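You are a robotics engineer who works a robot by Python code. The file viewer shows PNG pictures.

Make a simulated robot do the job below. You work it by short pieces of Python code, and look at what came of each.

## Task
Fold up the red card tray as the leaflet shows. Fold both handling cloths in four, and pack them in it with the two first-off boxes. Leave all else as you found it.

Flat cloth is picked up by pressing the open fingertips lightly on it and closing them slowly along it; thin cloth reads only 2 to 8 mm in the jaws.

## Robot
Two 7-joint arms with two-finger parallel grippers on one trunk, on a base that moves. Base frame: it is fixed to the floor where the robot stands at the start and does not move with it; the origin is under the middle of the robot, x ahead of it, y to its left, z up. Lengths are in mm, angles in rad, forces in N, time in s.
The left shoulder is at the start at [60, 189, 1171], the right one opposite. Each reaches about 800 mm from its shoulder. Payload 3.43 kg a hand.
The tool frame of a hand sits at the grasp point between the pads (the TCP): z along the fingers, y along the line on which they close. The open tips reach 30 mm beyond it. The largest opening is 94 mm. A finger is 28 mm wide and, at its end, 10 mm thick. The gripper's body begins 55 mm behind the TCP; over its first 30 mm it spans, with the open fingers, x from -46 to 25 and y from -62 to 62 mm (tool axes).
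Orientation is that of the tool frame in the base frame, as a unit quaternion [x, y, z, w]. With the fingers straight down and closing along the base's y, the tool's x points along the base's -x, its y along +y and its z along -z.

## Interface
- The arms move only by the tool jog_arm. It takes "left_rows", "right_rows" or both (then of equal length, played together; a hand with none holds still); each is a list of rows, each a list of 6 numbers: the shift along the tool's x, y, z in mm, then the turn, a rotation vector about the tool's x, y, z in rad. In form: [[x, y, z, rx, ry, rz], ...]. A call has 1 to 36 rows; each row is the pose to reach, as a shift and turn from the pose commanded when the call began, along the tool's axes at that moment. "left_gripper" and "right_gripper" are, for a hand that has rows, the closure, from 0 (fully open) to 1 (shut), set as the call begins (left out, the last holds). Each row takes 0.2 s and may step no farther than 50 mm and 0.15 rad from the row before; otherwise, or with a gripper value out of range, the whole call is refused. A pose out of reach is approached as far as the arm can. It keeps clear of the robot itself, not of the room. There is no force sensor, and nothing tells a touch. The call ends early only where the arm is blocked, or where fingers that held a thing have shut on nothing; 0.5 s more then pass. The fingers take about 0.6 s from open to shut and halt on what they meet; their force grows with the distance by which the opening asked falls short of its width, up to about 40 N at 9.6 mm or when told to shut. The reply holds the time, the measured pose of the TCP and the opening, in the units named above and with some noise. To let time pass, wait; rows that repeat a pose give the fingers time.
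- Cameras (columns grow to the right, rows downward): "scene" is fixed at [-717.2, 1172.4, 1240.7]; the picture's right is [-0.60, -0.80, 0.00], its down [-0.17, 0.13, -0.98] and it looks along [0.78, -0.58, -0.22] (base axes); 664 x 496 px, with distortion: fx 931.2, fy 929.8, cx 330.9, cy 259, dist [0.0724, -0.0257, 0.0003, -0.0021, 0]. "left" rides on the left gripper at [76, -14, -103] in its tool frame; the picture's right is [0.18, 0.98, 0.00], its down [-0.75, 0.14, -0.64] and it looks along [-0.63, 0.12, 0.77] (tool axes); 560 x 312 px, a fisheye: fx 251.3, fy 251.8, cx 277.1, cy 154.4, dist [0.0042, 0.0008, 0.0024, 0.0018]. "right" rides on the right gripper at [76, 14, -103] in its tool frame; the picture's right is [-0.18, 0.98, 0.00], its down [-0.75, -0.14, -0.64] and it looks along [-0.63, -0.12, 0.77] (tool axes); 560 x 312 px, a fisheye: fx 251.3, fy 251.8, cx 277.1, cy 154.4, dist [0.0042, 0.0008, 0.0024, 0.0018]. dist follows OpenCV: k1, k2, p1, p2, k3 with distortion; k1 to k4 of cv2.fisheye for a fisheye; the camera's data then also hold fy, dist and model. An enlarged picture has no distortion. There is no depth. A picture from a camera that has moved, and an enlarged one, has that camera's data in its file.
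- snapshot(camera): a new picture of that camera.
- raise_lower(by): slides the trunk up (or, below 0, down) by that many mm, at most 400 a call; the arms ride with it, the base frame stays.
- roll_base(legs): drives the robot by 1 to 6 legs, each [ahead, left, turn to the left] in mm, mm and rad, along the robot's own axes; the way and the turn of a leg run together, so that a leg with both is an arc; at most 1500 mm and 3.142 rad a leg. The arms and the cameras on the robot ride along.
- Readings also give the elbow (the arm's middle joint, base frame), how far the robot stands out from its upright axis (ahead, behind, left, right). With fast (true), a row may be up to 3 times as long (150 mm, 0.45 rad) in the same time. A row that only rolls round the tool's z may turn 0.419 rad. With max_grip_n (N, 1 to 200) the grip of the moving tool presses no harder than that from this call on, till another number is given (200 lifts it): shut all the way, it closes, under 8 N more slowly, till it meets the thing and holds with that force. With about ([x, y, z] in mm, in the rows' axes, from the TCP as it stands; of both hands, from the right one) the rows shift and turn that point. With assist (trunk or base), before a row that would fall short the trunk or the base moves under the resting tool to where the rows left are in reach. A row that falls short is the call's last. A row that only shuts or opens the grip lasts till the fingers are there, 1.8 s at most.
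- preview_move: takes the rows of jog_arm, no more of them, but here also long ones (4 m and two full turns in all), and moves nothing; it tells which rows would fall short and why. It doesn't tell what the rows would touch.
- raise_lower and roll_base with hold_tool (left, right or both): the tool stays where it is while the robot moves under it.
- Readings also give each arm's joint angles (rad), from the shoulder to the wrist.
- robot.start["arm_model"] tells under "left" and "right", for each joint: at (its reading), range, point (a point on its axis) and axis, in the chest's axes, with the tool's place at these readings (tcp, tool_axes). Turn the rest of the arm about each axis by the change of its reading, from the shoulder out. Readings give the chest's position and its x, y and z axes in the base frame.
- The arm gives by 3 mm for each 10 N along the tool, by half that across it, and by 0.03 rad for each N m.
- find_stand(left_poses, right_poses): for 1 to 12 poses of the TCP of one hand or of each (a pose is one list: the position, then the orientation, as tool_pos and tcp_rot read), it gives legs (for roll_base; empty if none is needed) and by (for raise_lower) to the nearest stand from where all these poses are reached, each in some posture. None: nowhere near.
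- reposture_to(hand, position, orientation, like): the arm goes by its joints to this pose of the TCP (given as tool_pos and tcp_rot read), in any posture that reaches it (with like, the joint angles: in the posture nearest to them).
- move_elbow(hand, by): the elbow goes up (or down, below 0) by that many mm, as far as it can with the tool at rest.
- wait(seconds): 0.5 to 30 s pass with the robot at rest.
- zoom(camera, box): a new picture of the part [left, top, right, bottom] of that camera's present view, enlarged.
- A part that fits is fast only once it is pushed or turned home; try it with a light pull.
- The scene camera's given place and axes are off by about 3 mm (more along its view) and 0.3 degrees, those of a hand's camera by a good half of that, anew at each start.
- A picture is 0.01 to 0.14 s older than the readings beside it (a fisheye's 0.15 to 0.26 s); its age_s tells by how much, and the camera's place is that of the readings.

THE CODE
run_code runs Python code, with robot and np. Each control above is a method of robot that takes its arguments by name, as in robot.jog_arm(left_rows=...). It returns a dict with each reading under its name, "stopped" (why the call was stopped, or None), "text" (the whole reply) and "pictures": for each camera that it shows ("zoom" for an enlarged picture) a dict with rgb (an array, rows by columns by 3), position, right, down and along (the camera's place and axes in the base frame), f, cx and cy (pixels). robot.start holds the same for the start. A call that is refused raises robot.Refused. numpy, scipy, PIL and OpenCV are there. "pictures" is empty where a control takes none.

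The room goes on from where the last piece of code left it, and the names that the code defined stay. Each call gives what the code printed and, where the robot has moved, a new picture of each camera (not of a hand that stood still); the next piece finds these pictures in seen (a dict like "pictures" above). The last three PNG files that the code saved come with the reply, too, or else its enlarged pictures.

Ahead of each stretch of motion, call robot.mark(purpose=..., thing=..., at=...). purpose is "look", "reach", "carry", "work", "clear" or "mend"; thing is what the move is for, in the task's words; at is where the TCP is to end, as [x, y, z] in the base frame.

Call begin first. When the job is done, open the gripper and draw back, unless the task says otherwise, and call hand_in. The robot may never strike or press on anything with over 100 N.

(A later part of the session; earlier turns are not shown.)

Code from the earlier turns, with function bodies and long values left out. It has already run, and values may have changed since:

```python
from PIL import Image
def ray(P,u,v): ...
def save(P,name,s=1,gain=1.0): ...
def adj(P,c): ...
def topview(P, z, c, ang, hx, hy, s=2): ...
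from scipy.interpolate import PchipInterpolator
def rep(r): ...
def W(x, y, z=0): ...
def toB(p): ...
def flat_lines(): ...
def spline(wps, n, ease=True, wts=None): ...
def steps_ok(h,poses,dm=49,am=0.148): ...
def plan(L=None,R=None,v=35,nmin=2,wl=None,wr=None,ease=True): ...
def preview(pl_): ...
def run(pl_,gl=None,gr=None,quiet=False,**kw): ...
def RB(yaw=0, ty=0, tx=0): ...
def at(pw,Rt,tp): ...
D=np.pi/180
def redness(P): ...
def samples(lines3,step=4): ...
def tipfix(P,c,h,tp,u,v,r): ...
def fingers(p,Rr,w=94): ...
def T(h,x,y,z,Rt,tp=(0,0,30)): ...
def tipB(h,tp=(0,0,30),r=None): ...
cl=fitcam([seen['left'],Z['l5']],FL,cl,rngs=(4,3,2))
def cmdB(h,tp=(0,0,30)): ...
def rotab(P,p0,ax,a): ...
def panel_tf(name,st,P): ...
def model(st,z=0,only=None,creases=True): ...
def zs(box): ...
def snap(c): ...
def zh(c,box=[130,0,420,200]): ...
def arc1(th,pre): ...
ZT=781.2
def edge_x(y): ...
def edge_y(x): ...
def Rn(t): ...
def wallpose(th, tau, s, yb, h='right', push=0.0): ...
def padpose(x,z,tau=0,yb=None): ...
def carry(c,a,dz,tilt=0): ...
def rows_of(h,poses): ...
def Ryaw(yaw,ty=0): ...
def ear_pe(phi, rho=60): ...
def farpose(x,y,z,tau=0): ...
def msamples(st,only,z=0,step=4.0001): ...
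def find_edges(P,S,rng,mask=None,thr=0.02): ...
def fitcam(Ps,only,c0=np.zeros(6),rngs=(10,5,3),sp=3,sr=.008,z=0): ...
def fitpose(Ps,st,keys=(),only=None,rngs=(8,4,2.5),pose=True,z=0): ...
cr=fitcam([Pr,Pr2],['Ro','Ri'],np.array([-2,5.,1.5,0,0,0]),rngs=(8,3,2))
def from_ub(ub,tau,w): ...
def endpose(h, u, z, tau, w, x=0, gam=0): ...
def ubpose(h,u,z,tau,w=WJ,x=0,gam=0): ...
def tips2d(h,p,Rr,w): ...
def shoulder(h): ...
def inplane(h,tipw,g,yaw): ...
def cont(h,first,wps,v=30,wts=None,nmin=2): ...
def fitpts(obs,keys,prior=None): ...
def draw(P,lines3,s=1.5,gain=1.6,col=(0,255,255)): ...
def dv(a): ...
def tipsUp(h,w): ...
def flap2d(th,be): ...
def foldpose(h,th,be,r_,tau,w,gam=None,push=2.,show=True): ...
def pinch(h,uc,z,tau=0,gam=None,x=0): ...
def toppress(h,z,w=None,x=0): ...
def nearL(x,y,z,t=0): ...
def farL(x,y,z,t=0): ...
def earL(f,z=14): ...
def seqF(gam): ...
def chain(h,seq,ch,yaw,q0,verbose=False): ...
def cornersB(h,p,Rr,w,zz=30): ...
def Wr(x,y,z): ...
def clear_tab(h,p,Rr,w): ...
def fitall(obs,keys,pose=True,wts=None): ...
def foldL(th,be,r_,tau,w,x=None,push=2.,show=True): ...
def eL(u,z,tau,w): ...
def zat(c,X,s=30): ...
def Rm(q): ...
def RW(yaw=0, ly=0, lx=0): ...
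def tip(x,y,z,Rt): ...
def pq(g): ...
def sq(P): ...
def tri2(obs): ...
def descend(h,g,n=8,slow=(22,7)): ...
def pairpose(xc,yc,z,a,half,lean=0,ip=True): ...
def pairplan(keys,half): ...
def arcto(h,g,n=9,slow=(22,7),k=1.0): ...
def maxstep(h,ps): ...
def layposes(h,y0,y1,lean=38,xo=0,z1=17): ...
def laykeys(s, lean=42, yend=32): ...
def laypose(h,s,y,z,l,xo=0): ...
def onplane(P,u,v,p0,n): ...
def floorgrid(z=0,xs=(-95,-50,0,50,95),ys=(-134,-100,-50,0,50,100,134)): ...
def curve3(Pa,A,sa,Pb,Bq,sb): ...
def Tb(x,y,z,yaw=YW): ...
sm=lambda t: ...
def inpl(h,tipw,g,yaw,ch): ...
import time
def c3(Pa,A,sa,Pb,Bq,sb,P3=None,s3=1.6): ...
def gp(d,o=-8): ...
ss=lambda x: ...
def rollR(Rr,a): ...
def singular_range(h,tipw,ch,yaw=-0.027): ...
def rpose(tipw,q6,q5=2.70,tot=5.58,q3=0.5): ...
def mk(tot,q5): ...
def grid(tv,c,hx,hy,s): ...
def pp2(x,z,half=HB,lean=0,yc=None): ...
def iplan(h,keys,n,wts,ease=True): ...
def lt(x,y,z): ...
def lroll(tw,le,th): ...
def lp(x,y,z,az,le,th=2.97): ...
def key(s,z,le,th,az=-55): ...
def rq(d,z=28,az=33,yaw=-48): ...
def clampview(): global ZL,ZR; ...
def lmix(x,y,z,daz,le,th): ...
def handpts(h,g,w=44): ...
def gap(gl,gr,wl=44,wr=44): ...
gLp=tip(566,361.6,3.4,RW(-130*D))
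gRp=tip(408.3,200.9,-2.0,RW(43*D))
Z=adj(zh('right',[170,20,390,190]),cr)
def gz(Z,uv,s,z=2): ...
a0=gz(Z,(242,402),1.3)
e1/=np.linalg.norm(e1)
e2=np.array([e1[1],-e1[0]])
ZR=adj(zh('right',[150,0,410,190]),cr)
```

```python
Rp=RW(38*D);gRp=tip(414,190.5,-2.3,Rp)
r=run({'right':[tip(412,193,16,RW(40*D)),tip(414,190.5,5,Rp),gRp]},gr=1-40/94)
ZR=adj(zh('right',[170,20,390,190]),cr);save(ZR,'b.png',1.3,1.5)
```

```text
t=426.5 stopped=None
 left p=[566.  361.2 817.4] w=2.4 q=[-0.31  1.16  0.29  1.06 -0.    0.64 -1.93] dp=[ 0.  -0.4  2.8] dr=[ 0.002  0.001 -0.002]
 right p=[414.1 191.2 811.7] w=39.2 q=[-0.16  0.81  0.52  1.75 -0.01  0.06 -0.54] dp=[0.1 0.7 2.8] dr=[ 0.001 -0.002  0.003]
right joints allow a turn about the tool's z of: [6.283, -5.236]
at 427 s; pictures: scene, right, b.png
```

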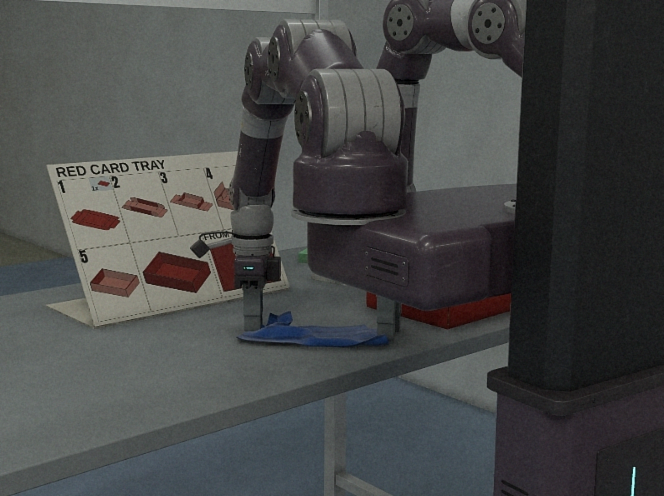

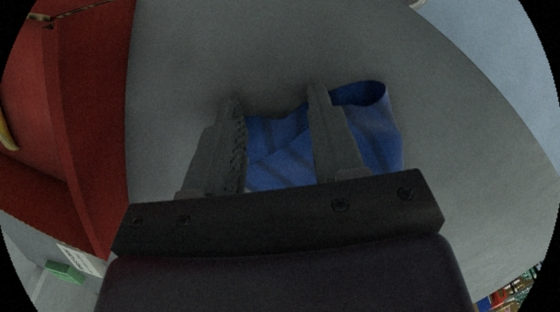

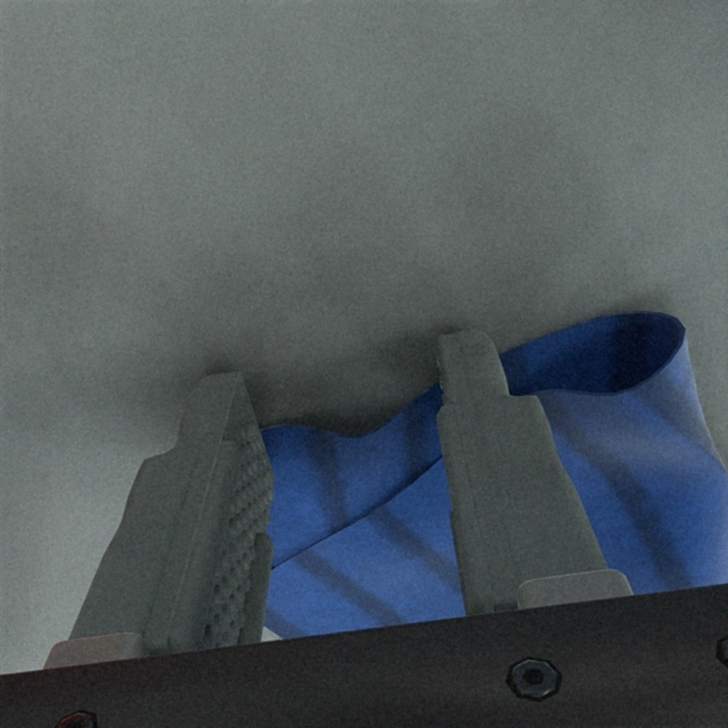

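```python
r=run({'right':[gRp]*14},gr=1,max_grip_n=7.5)
ZR=adj(zh('right',[170,20,390,190]),cr);save(ZR,'b.png',1.3,1.5)
```

```text
t=431.9 stopped=None
 left p=[566.2 361.3 817.4] w=2.4 q=[-0.31  1.16  0.29  1.06 -0.    0.64 -1.93] dp=[ 0.2 -0.3  2.8] dr=[ 0.002  0.001 -0.002]
 right p=[414.6 190.9 811.7] w=2.0 q=[-0.15  0.8   0.53  1.74  0.09  0.06 -0.63] dp=[0.6 0.4 2.8] dr=[ 0.007 -0.002  0.001]
right joints allow a turn about the tool's z of: [6.283, -5.236]
at 432 s; pictures: scene, right, b.png
```

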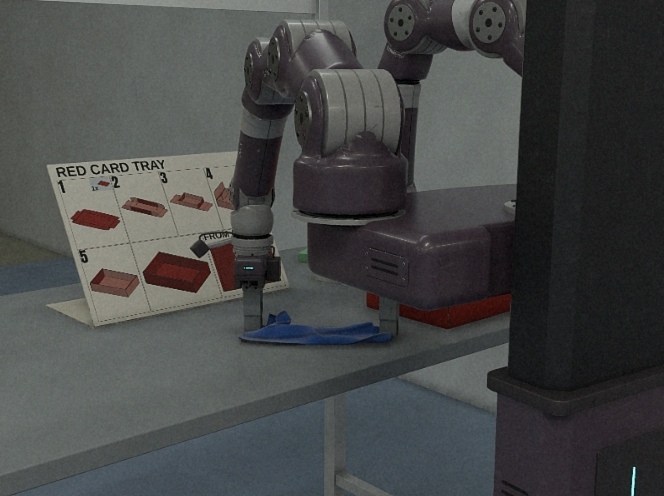

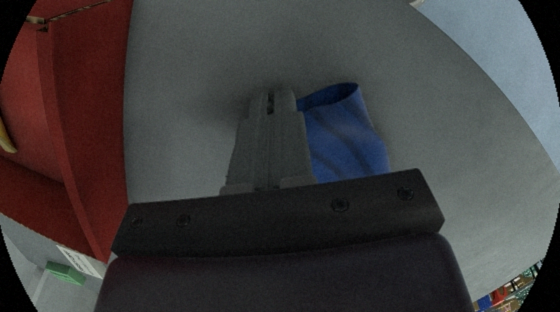

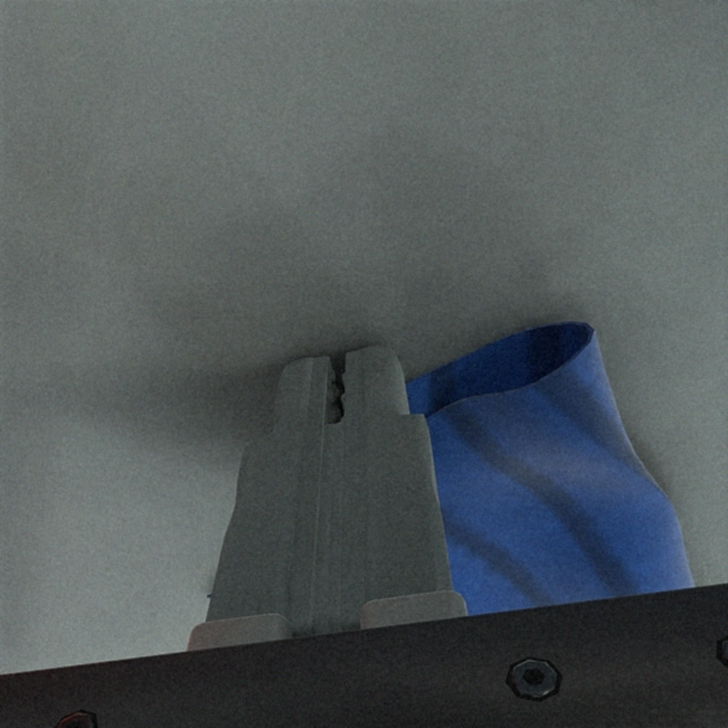

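```python
def pp3(xc,yc,z,a,half,lean=0,dl=0,dr_=0):
    o={}
    for h,s,d in(('left',1,dl),('right',-1,dr_)):
        t_=np.array([xc-s*half*np.sin(a),yc+s*half*np.cos(a),ZT+z+(4.5 if h=='left' else 0)])
        o[h]=inplane(h,t_,lean,-s*np.pi/2+a+d)
    return o
def pplan(keys,n,wts,ease=True):
    K_=np.array(keys,float);s=np.r_[0,np.cumsum(wts)];s=s/s[-1];t=np.arange(1,n+1)/n
    if ease:t=0.5*t+0.5*(3*t**2-2*t**3)
    V=[pp3(*v) for v in PchipInterpolator(s,K_)(np.clip(t,0,1))];return {h:[v[h] for v in V] for h in('left','right')}
a_0=-np.arctan2(566-414,361.6-190.5);print(a_0/D)
dl0=-130*D-(-np.pi/2+a_0);dr0=38*D-(np.pi/2+a_0);print(dl0/D,dr0/D)
keys=[(490,276,-1.7,a_0,114.4,0,dl0,dr0),(490,276,35,a_0,114.4,0,dl0,dr0*0.8),(500,285,115,a_0*0.85,114.2,0,0,dr0*0.4),(535,315,200,a_0*0.45,114,2,0,0),(580,348,240,0,114,6,0,0)]
pl=pplan(keys,17,[0.8,1,1.2,1]);print([steps_ok(h,pl[h],40) for h in pl],round(min(gap(a,b,2,2) for a,b in zip(pl['left'],pl['right']))));pv=preview(pl)
if 'every row' in pv['text']:
    robot.mark(purpose='mend',thing='blue handling cloth',at=[float(v) for v in pl['right'][-1][0]])
    r=run(pl,gl=1,gr=1,max_grip_n=20);time.sleep(1.0)
    ZS=zs([160,150,360,350]);save(ZS,'c.png',1.6,1.6)
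    save(zh('left',[170,0,390,170]),'a.png',1.3,1.5);save(zh('right',[170,0,390,170]),'b.png',1.3,1.5)
```

```text
-41.616907157491504
1.6169071574915108 -10.383092842508493
[True, True] 124
preview: every row is in reach
t=436.0 stopped=None
 left p=[ 576.6  461.9 1055.9] w=2.4 q=[-0.11  0.55  0.25  1.4   0.    0.84 -1.43] dp=[-0.3 -0.5  0.4] dr=[-0.002  0.     0.003]
 right p=[ 576.9  234.  1051. ] w=2.0 q=[-0.2   0.66  0.12  1.41  0.    0.85 -1.4 ] dp=[-0.   0.5 -0. ] dr=[ 0.001 -0.    -0.003]
left joints allow a turn about the tool's z of: [1.571, -4.363] right joints allow a turn about the tool's z of: [4.363, -1.571]
at 436 s; pictures: scene, right, left, c.png, a.png, b.png
```

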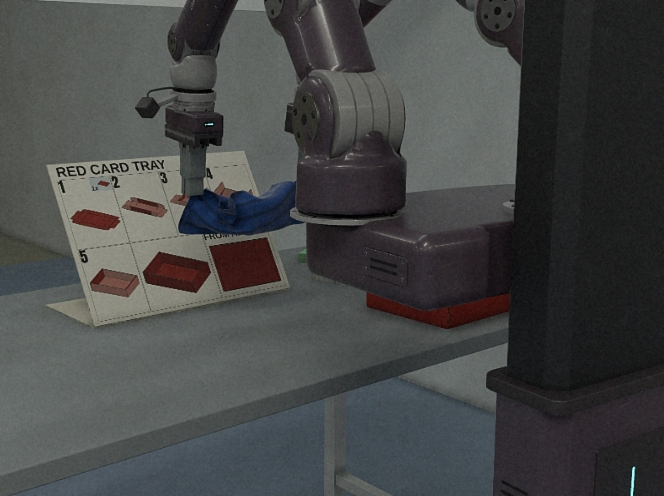

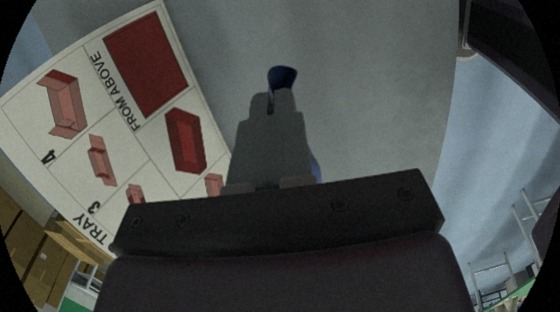

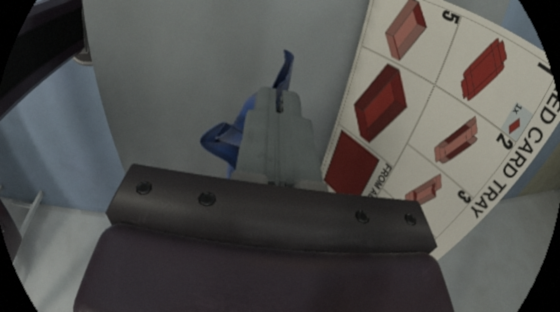

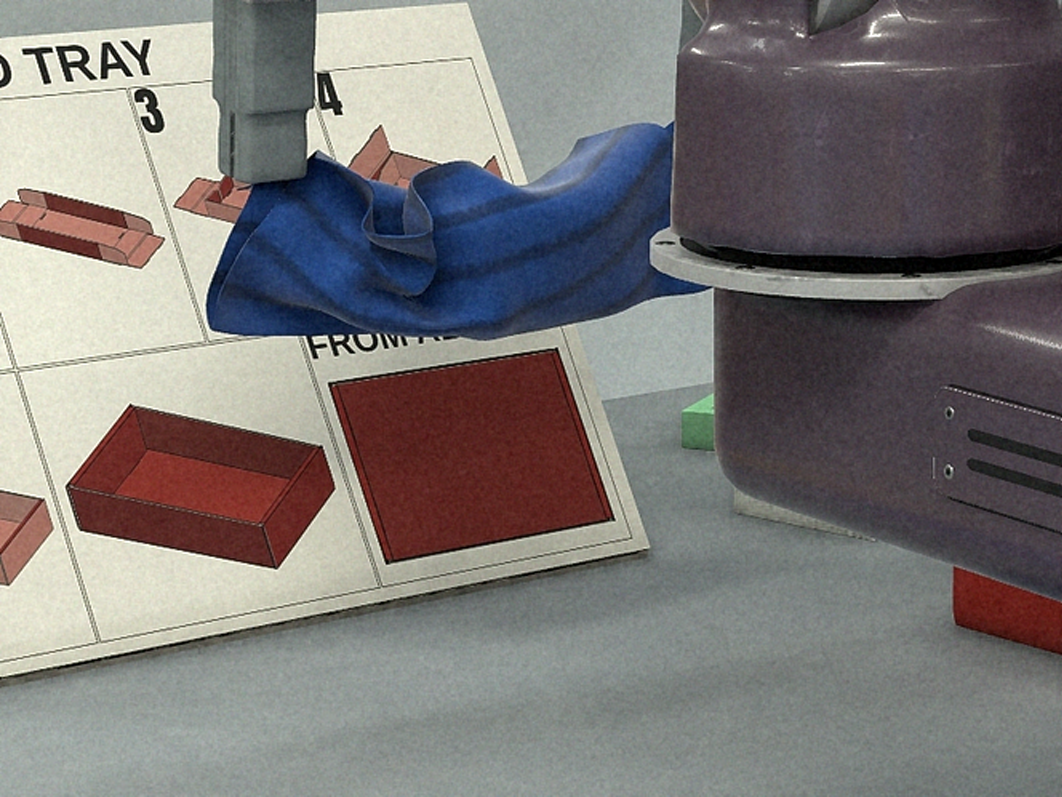

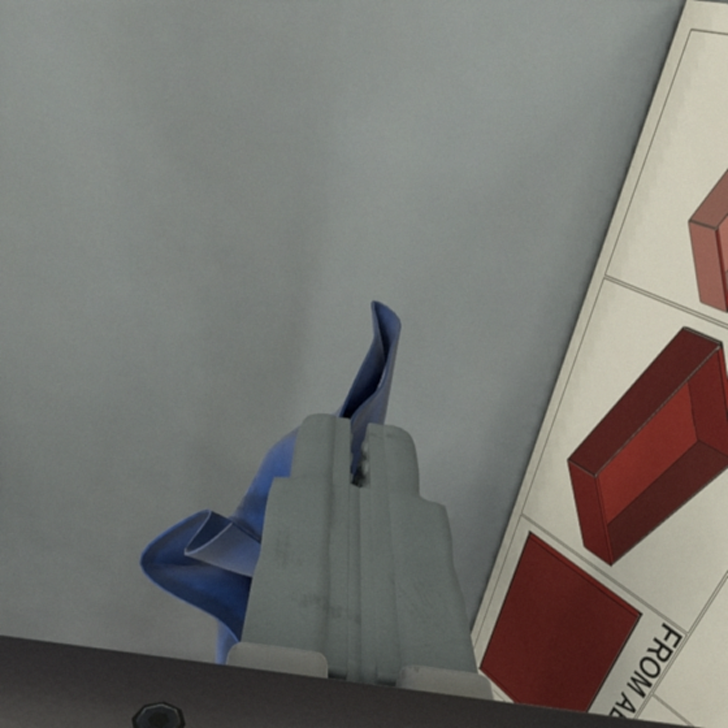

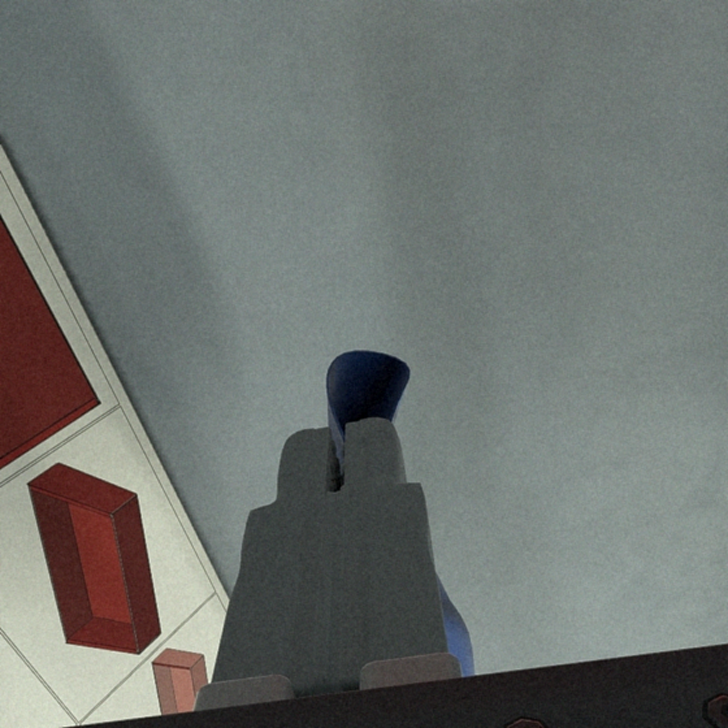

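```python
ZS=zs([172,175,242,240]);save(ZS,'c.png',1.6,1.8)
ZS2=zs([235,165,305,235]);save(ZS2,'b.png',1.6,1.8)
Zl=adj(zh('left',[190,40,310,180]),cl);save(Zl,'a.png',1.6,1.8)
```

```text
at 436 s; pictures: c.png, b.png, a.png
```

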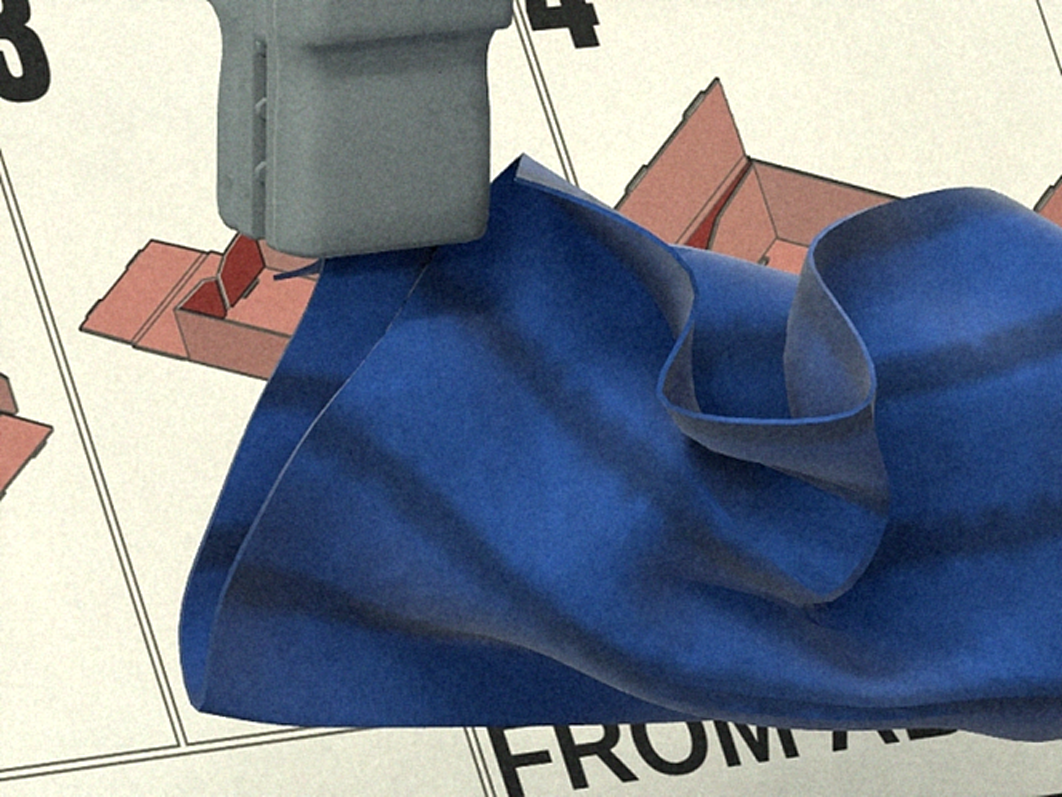

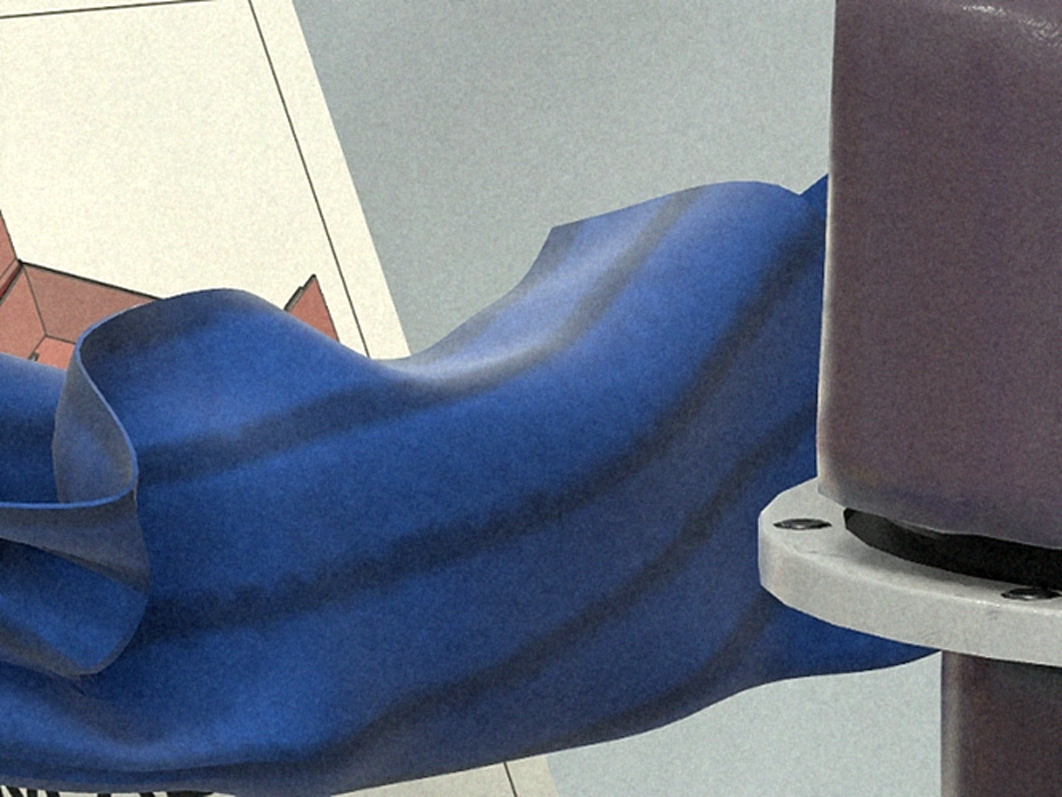

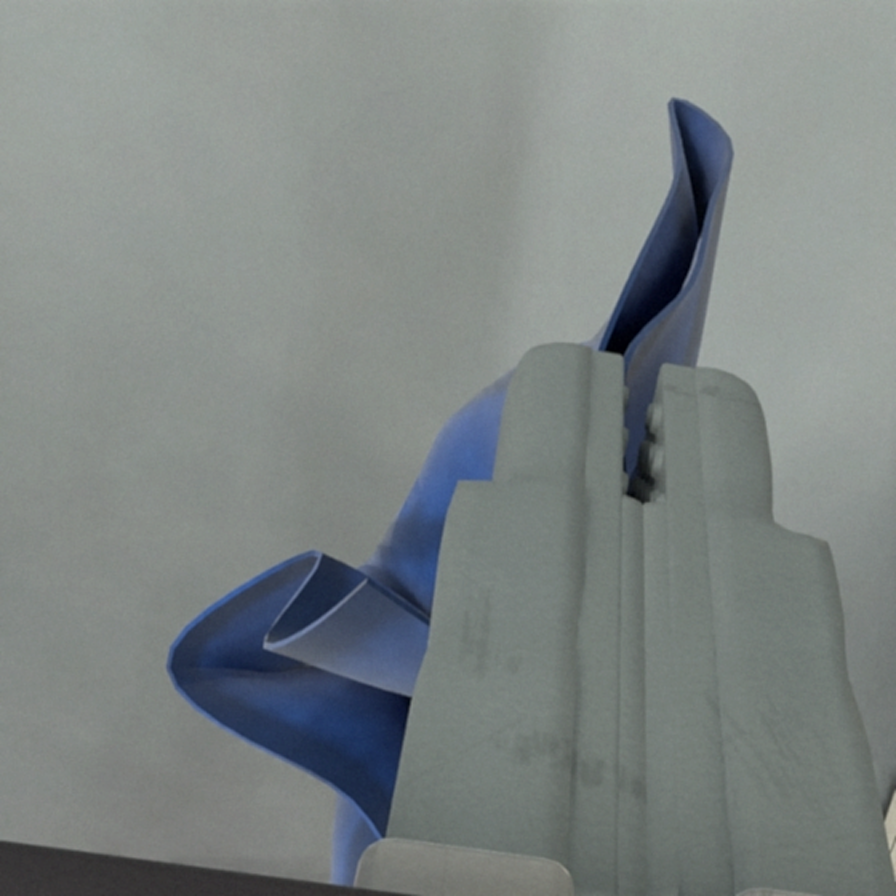

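```python
import time
Ps=snap('scene'); Pl=snap('left'); Pr=snap('right')
save(Ps,'a_scene.png',1.5,1.0); save(Pl,'a_left.png',2,1.0); save(Pr,'a_right.png',2,1.0)
```

```text
at 436 s; pictures: a_scene.png, a_left.png, a_right.png
```

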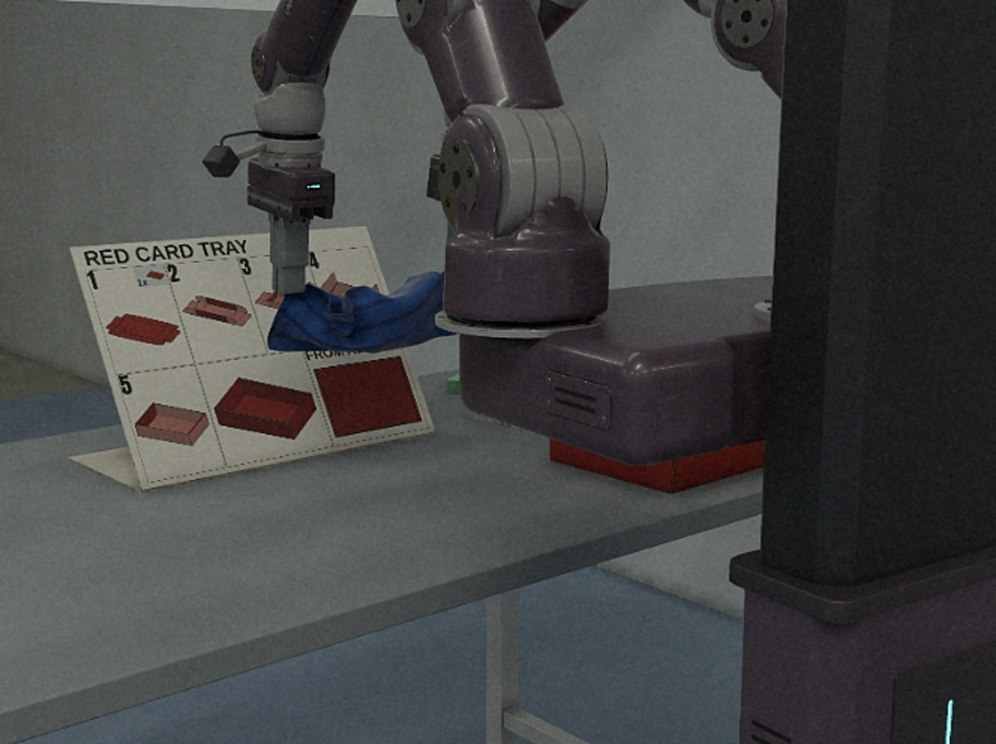

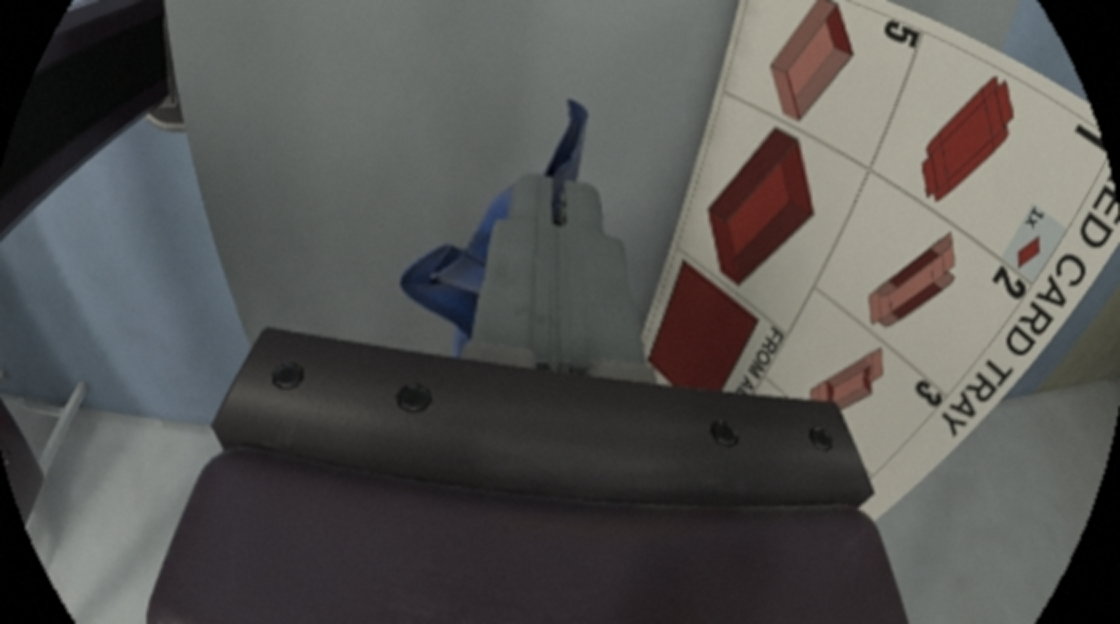

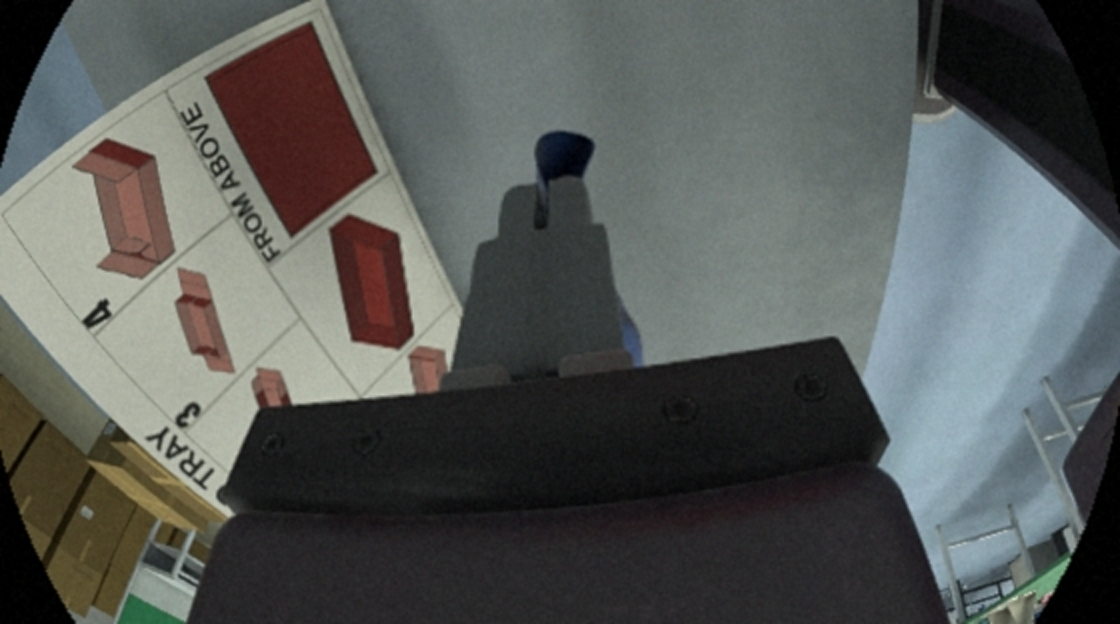

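```python
Z=zs([170,150,310,255]); save(Z,'z1.png',1.5,1.6)
Z2=zh('left',[170,30,340,200]); save(Z2,'z2.png',1.5,1.4)
Z3=zh('right',[220,40,360,200]); save(Z3,'z3.png',1.5,1.4)
```

```text
at 436 s; pictures: z1.png, z2.png, z3.png
```

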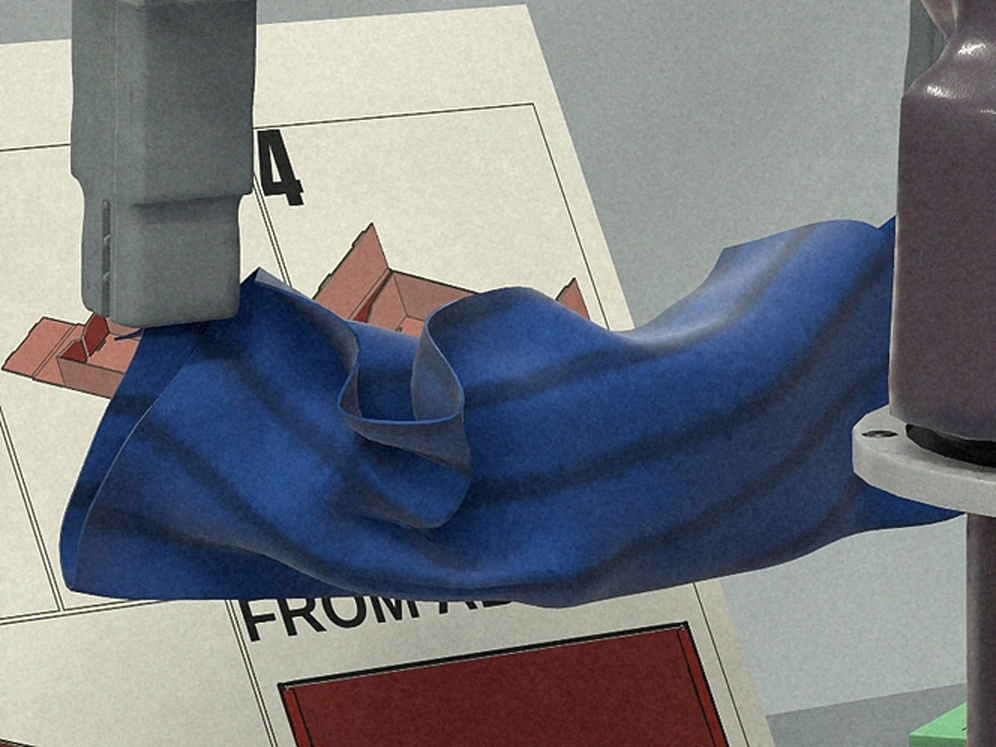

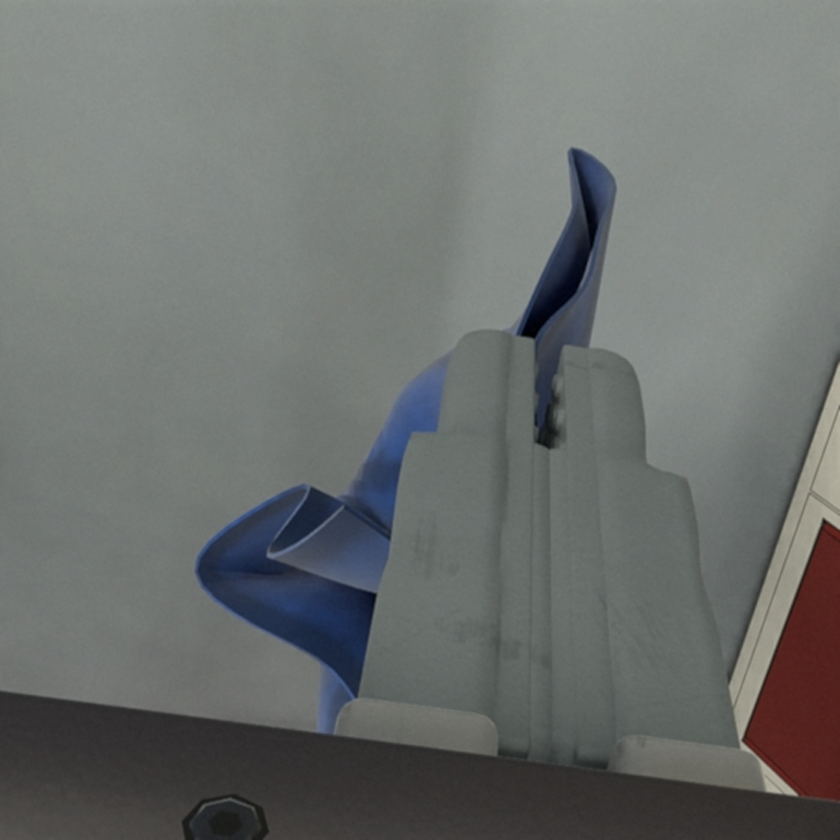

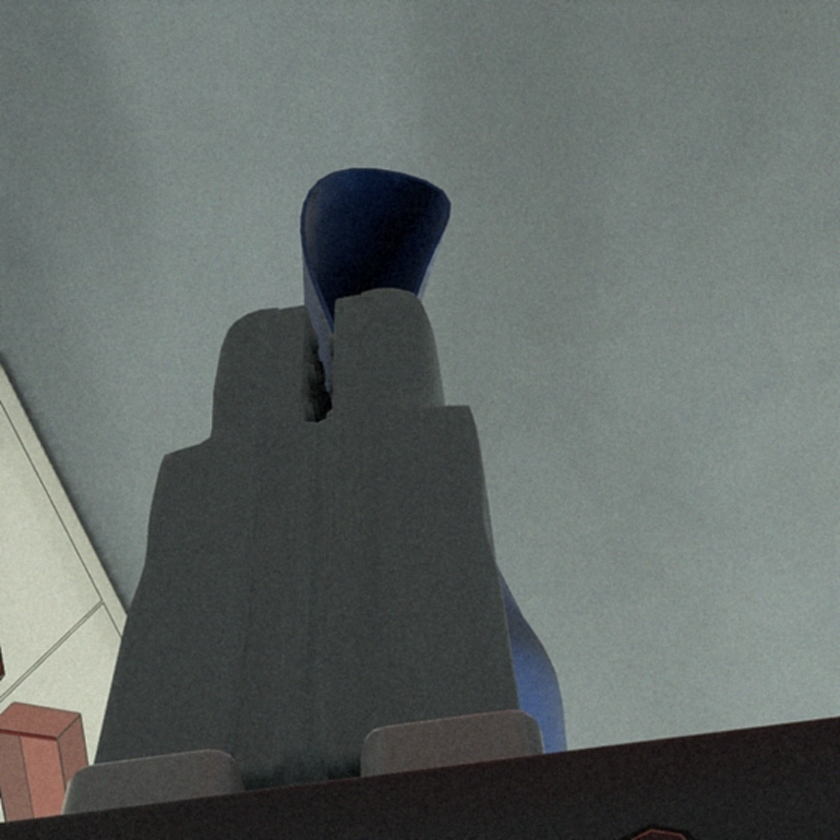

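```python
keys=[(560,348,246,0,112,4),(525,348,256,0,110,0),(495,348,262,0,108,-3),(490,348,264,0,108,-3),
      (600,348,236,0,108,14),(605,348,236,0,108,14),(530,348,275,0,108,4),(600,348,236,0,108,12),(600,348,236,0,110,10),(585,348,240,0,113,7),(580,348,240,0,114,6)]
V=[pp3(*v) for v in keys]; pl_={h:[v[h] for v in V] for h in ('left','right')}
preview(pl_)
print([round(gap(v['left'],v['right'],3,3)) for v in V])
```

```text
preview: every row is in reach
[130, 124, 115, 115, 127, 127, 123, 126, 129, 134, 135]
at 436 s; pictures: scene
```

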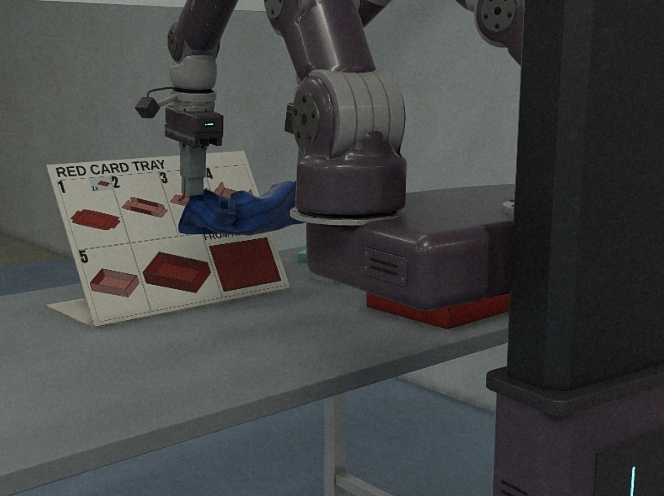

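```python
robot.mark(purpose='mend',thing='blue handling cloth (shake it open)',at=[float(x) for x in V[-1]['right'][0]])
r=run(pl_,fast=True)
Z=zs([150,150,330,330]); save(Z,'z1.png',1.5,1.6)
```

```text
t=438.9 stopped=None
 left p=[ 576.5  462.  1055.7] w=2.4 q=[-0.11  0.54  0.26  1.4  -0.    0.84 -1.43] dp=[-0.4 -0.4  0.2] dr=[0.002 0.    0.   ]
 right p=[ 577.   234.2 1050.7] w=2.0 q=[-0.2   0.64  0.15  1.4   0.    0.84 -1.4 ] dp=[ 0.1  0.7 -0.3] dr=[ 0.001 -0.006 -0.006]
left joints allow a turn about the tool's z of: [1.571, -4.363] right joints allow a turn about the tool's z of: [4.363, -1.571]
at 439 s; pictures: scene, z1.png
```

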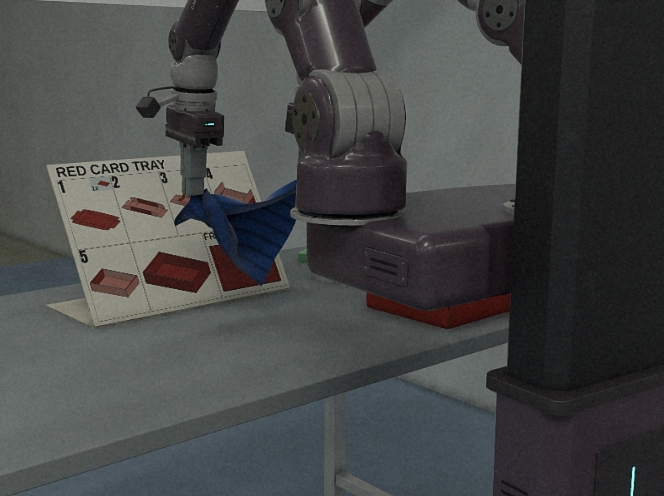

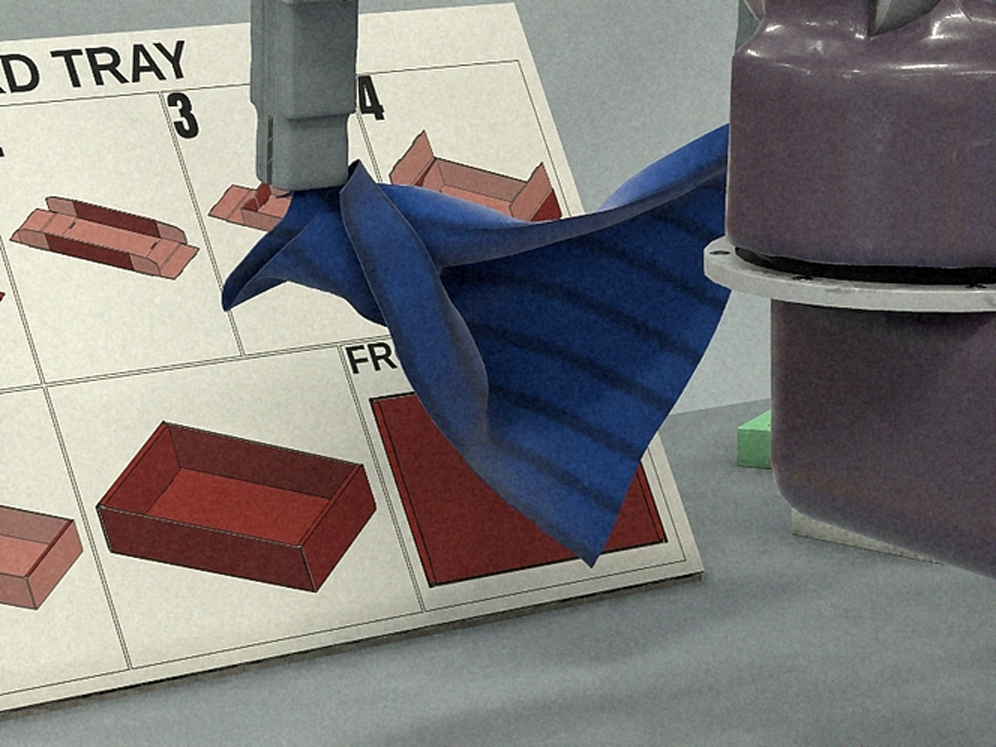

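```python
Z=zs([172,170,228,230]); save(Z,'z1.png',1.5,1.8)
Z2=zh('left',[200,40,330,180]); save(Z2,'z2.png',1.5,1.6)
Z3=zh('left',[255,70,305,125]); save(Z3,'z3.png',1.5,2.0)
```

```text
at 443 s; pictures: z1.png, z2.png, z3.png
```

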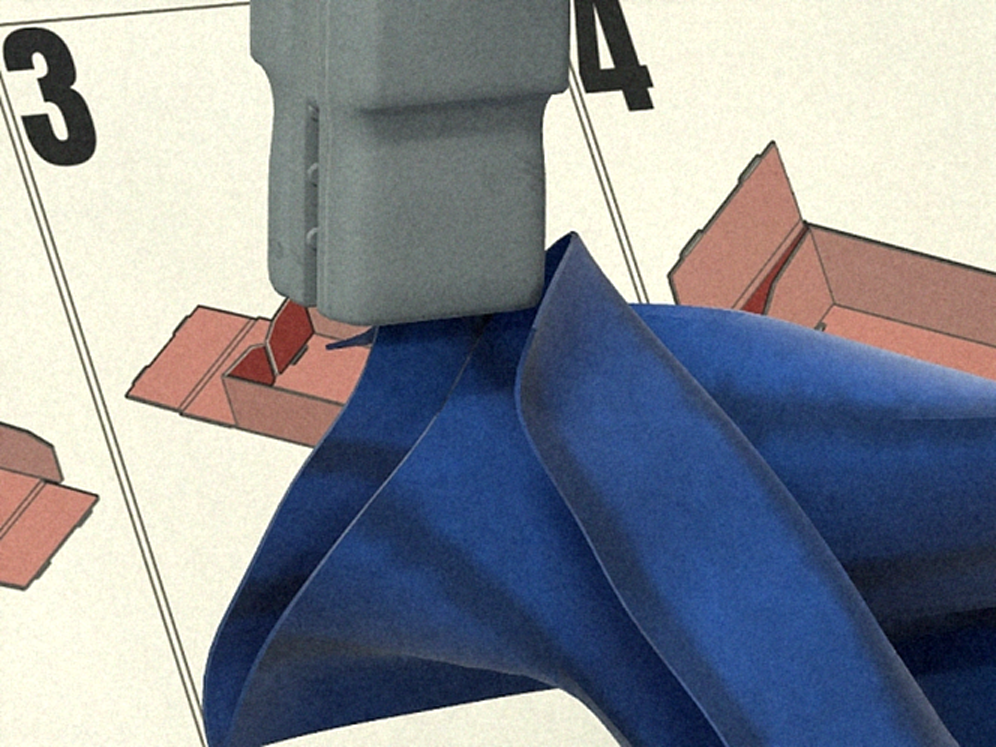

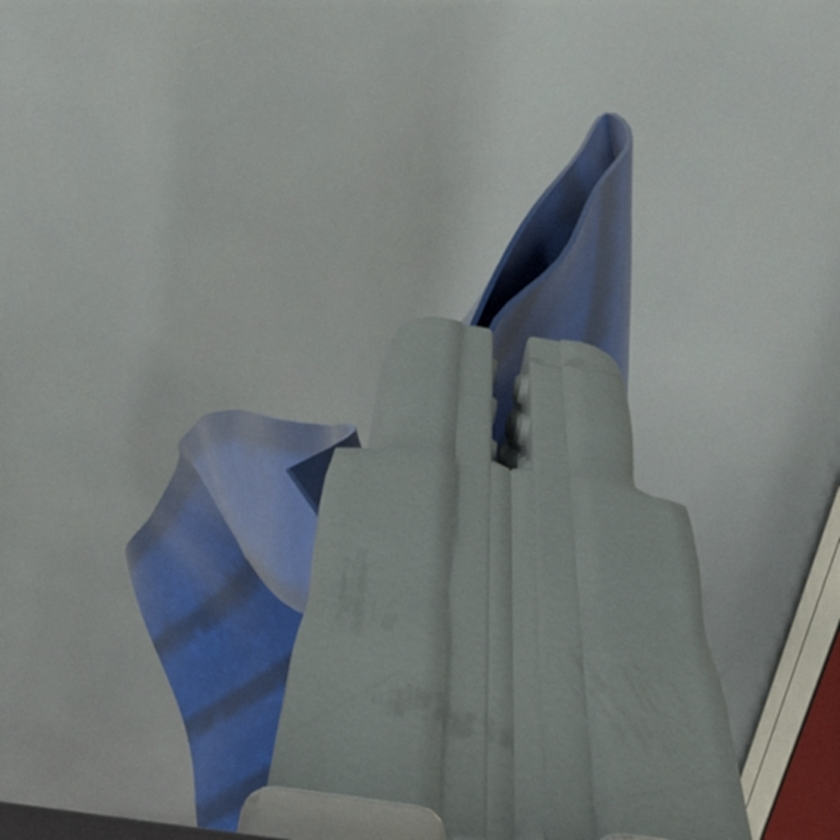

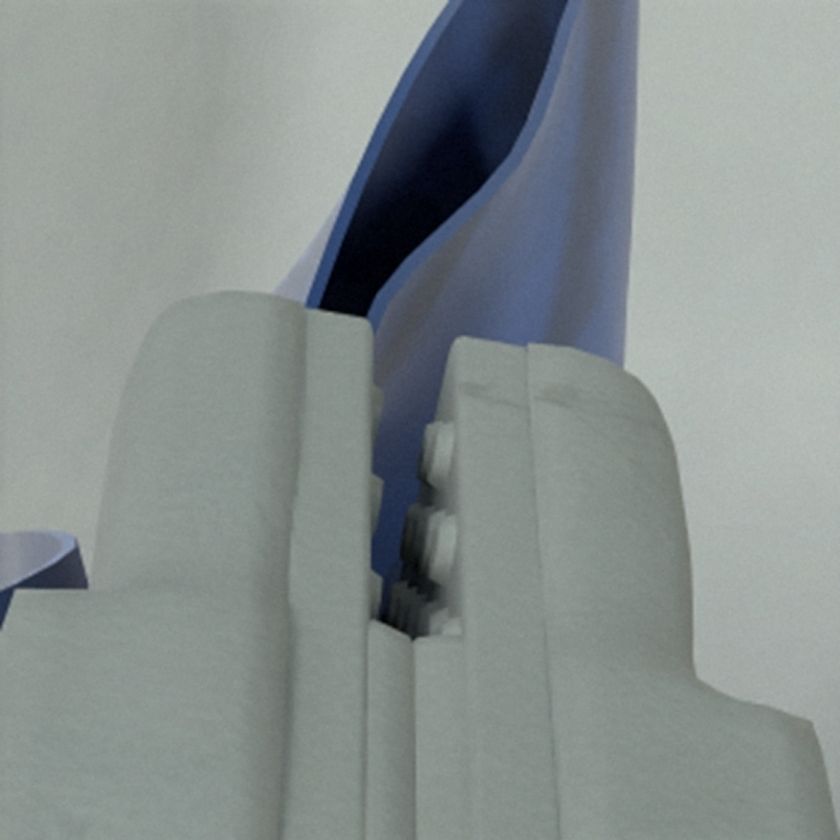

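```python
Z=zs([150,150,330,330]); ZL=adj(zh('left',[200,40,330,180]),cl)
print(Z['rgb'].shape,ZL['rgb'].shape)
for uv in [(128,550),(180,450),(288,470),(355,427)]:
    print(uv,tri2([(Z,595/1.5,566/1.5),(ZL,uv[0]/1.5,uv[1]/1.5)]))
print('loop',tri2([(Z,225/1.5,310/1.5),(ZL,612/1.5,114/1.5)]))
save(Z,'z1.png',1.5,1.6)
keys=[(580,348,240,0,114,6),(520,348,228,0,114,2),(480,348,195,0,114,0),(490,348,150,0,114,0),(540,348,95,0,114,0),(595,348,42,0,114,0),(635,348,10,0,114,0),(642,348,5,0,114,0)]
pl_=pplan(keys,24,[60,50,45,70,75,50,12]); preview(pl_); print([steps_ok(h,pl_[h],49) for h in pl_])
```

```text
(498, 664, 3) (560, 560, 3)
(128, 550) (array([533.804, 347.702, 872.105]), np.float64(12.448310728238047))
(180, 450) (array([539.876, 356.749, 863.839]), np.float64(1.0562067337252394))
(288, 470) (array([564.985, 344.432, 854.904]), np.float64(4.8668106966259845))
(355, 427) (array([577.665, 345.844, 848.546]), np.float64(13.762269190022119))
loop (array([597.63 , 485.272, 973.498]), np.float64(0.7488651077036093))
preview: every row is in reach
[True, True]
at 443 s; pictures: scene, z1.png
```

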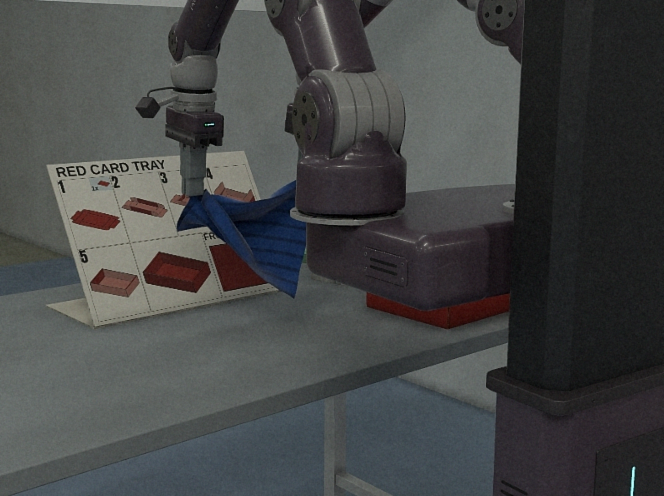

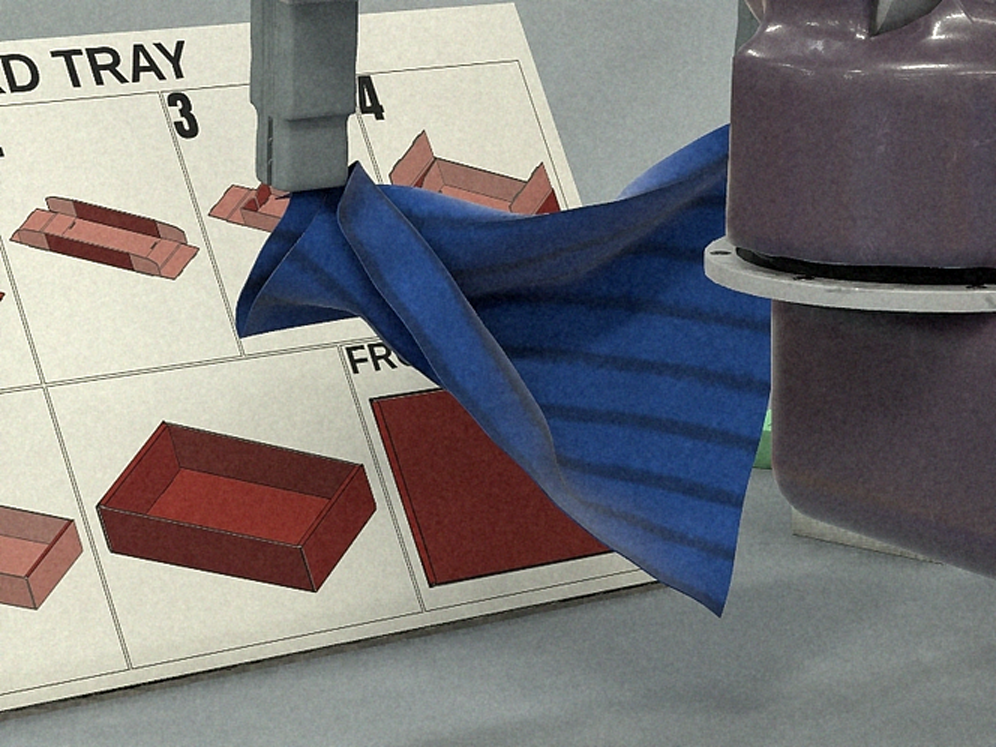

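```python
ZL=adj(zh('left',[200,40,330,180]),cl); save(ZL,'z2.png',1.5,1.6)
ZR=adj(zh('right',[220,20,360,170]),cr); save(ZR,'z3.png',1.5,1.8)
o,d=None,None
for x in (540,560,580,600):
    rr=ray(Z,722/1.5,616/1.5)
    p0=np.array(Z['position']); dd=np.array(rr if np.ndim(rr)==1 else rr[-1]); t=(x-p0[0])/dd[0]; print(x,(p0+t*dd).round(1))
```

```text
540 [540.  294.  833.9]
560 [560.  280.  827.4]
580 [580.  266.1 821. ]
600 [600.  252.2 814.5]
at 443 s; pictures: z2.png, z3.png
```

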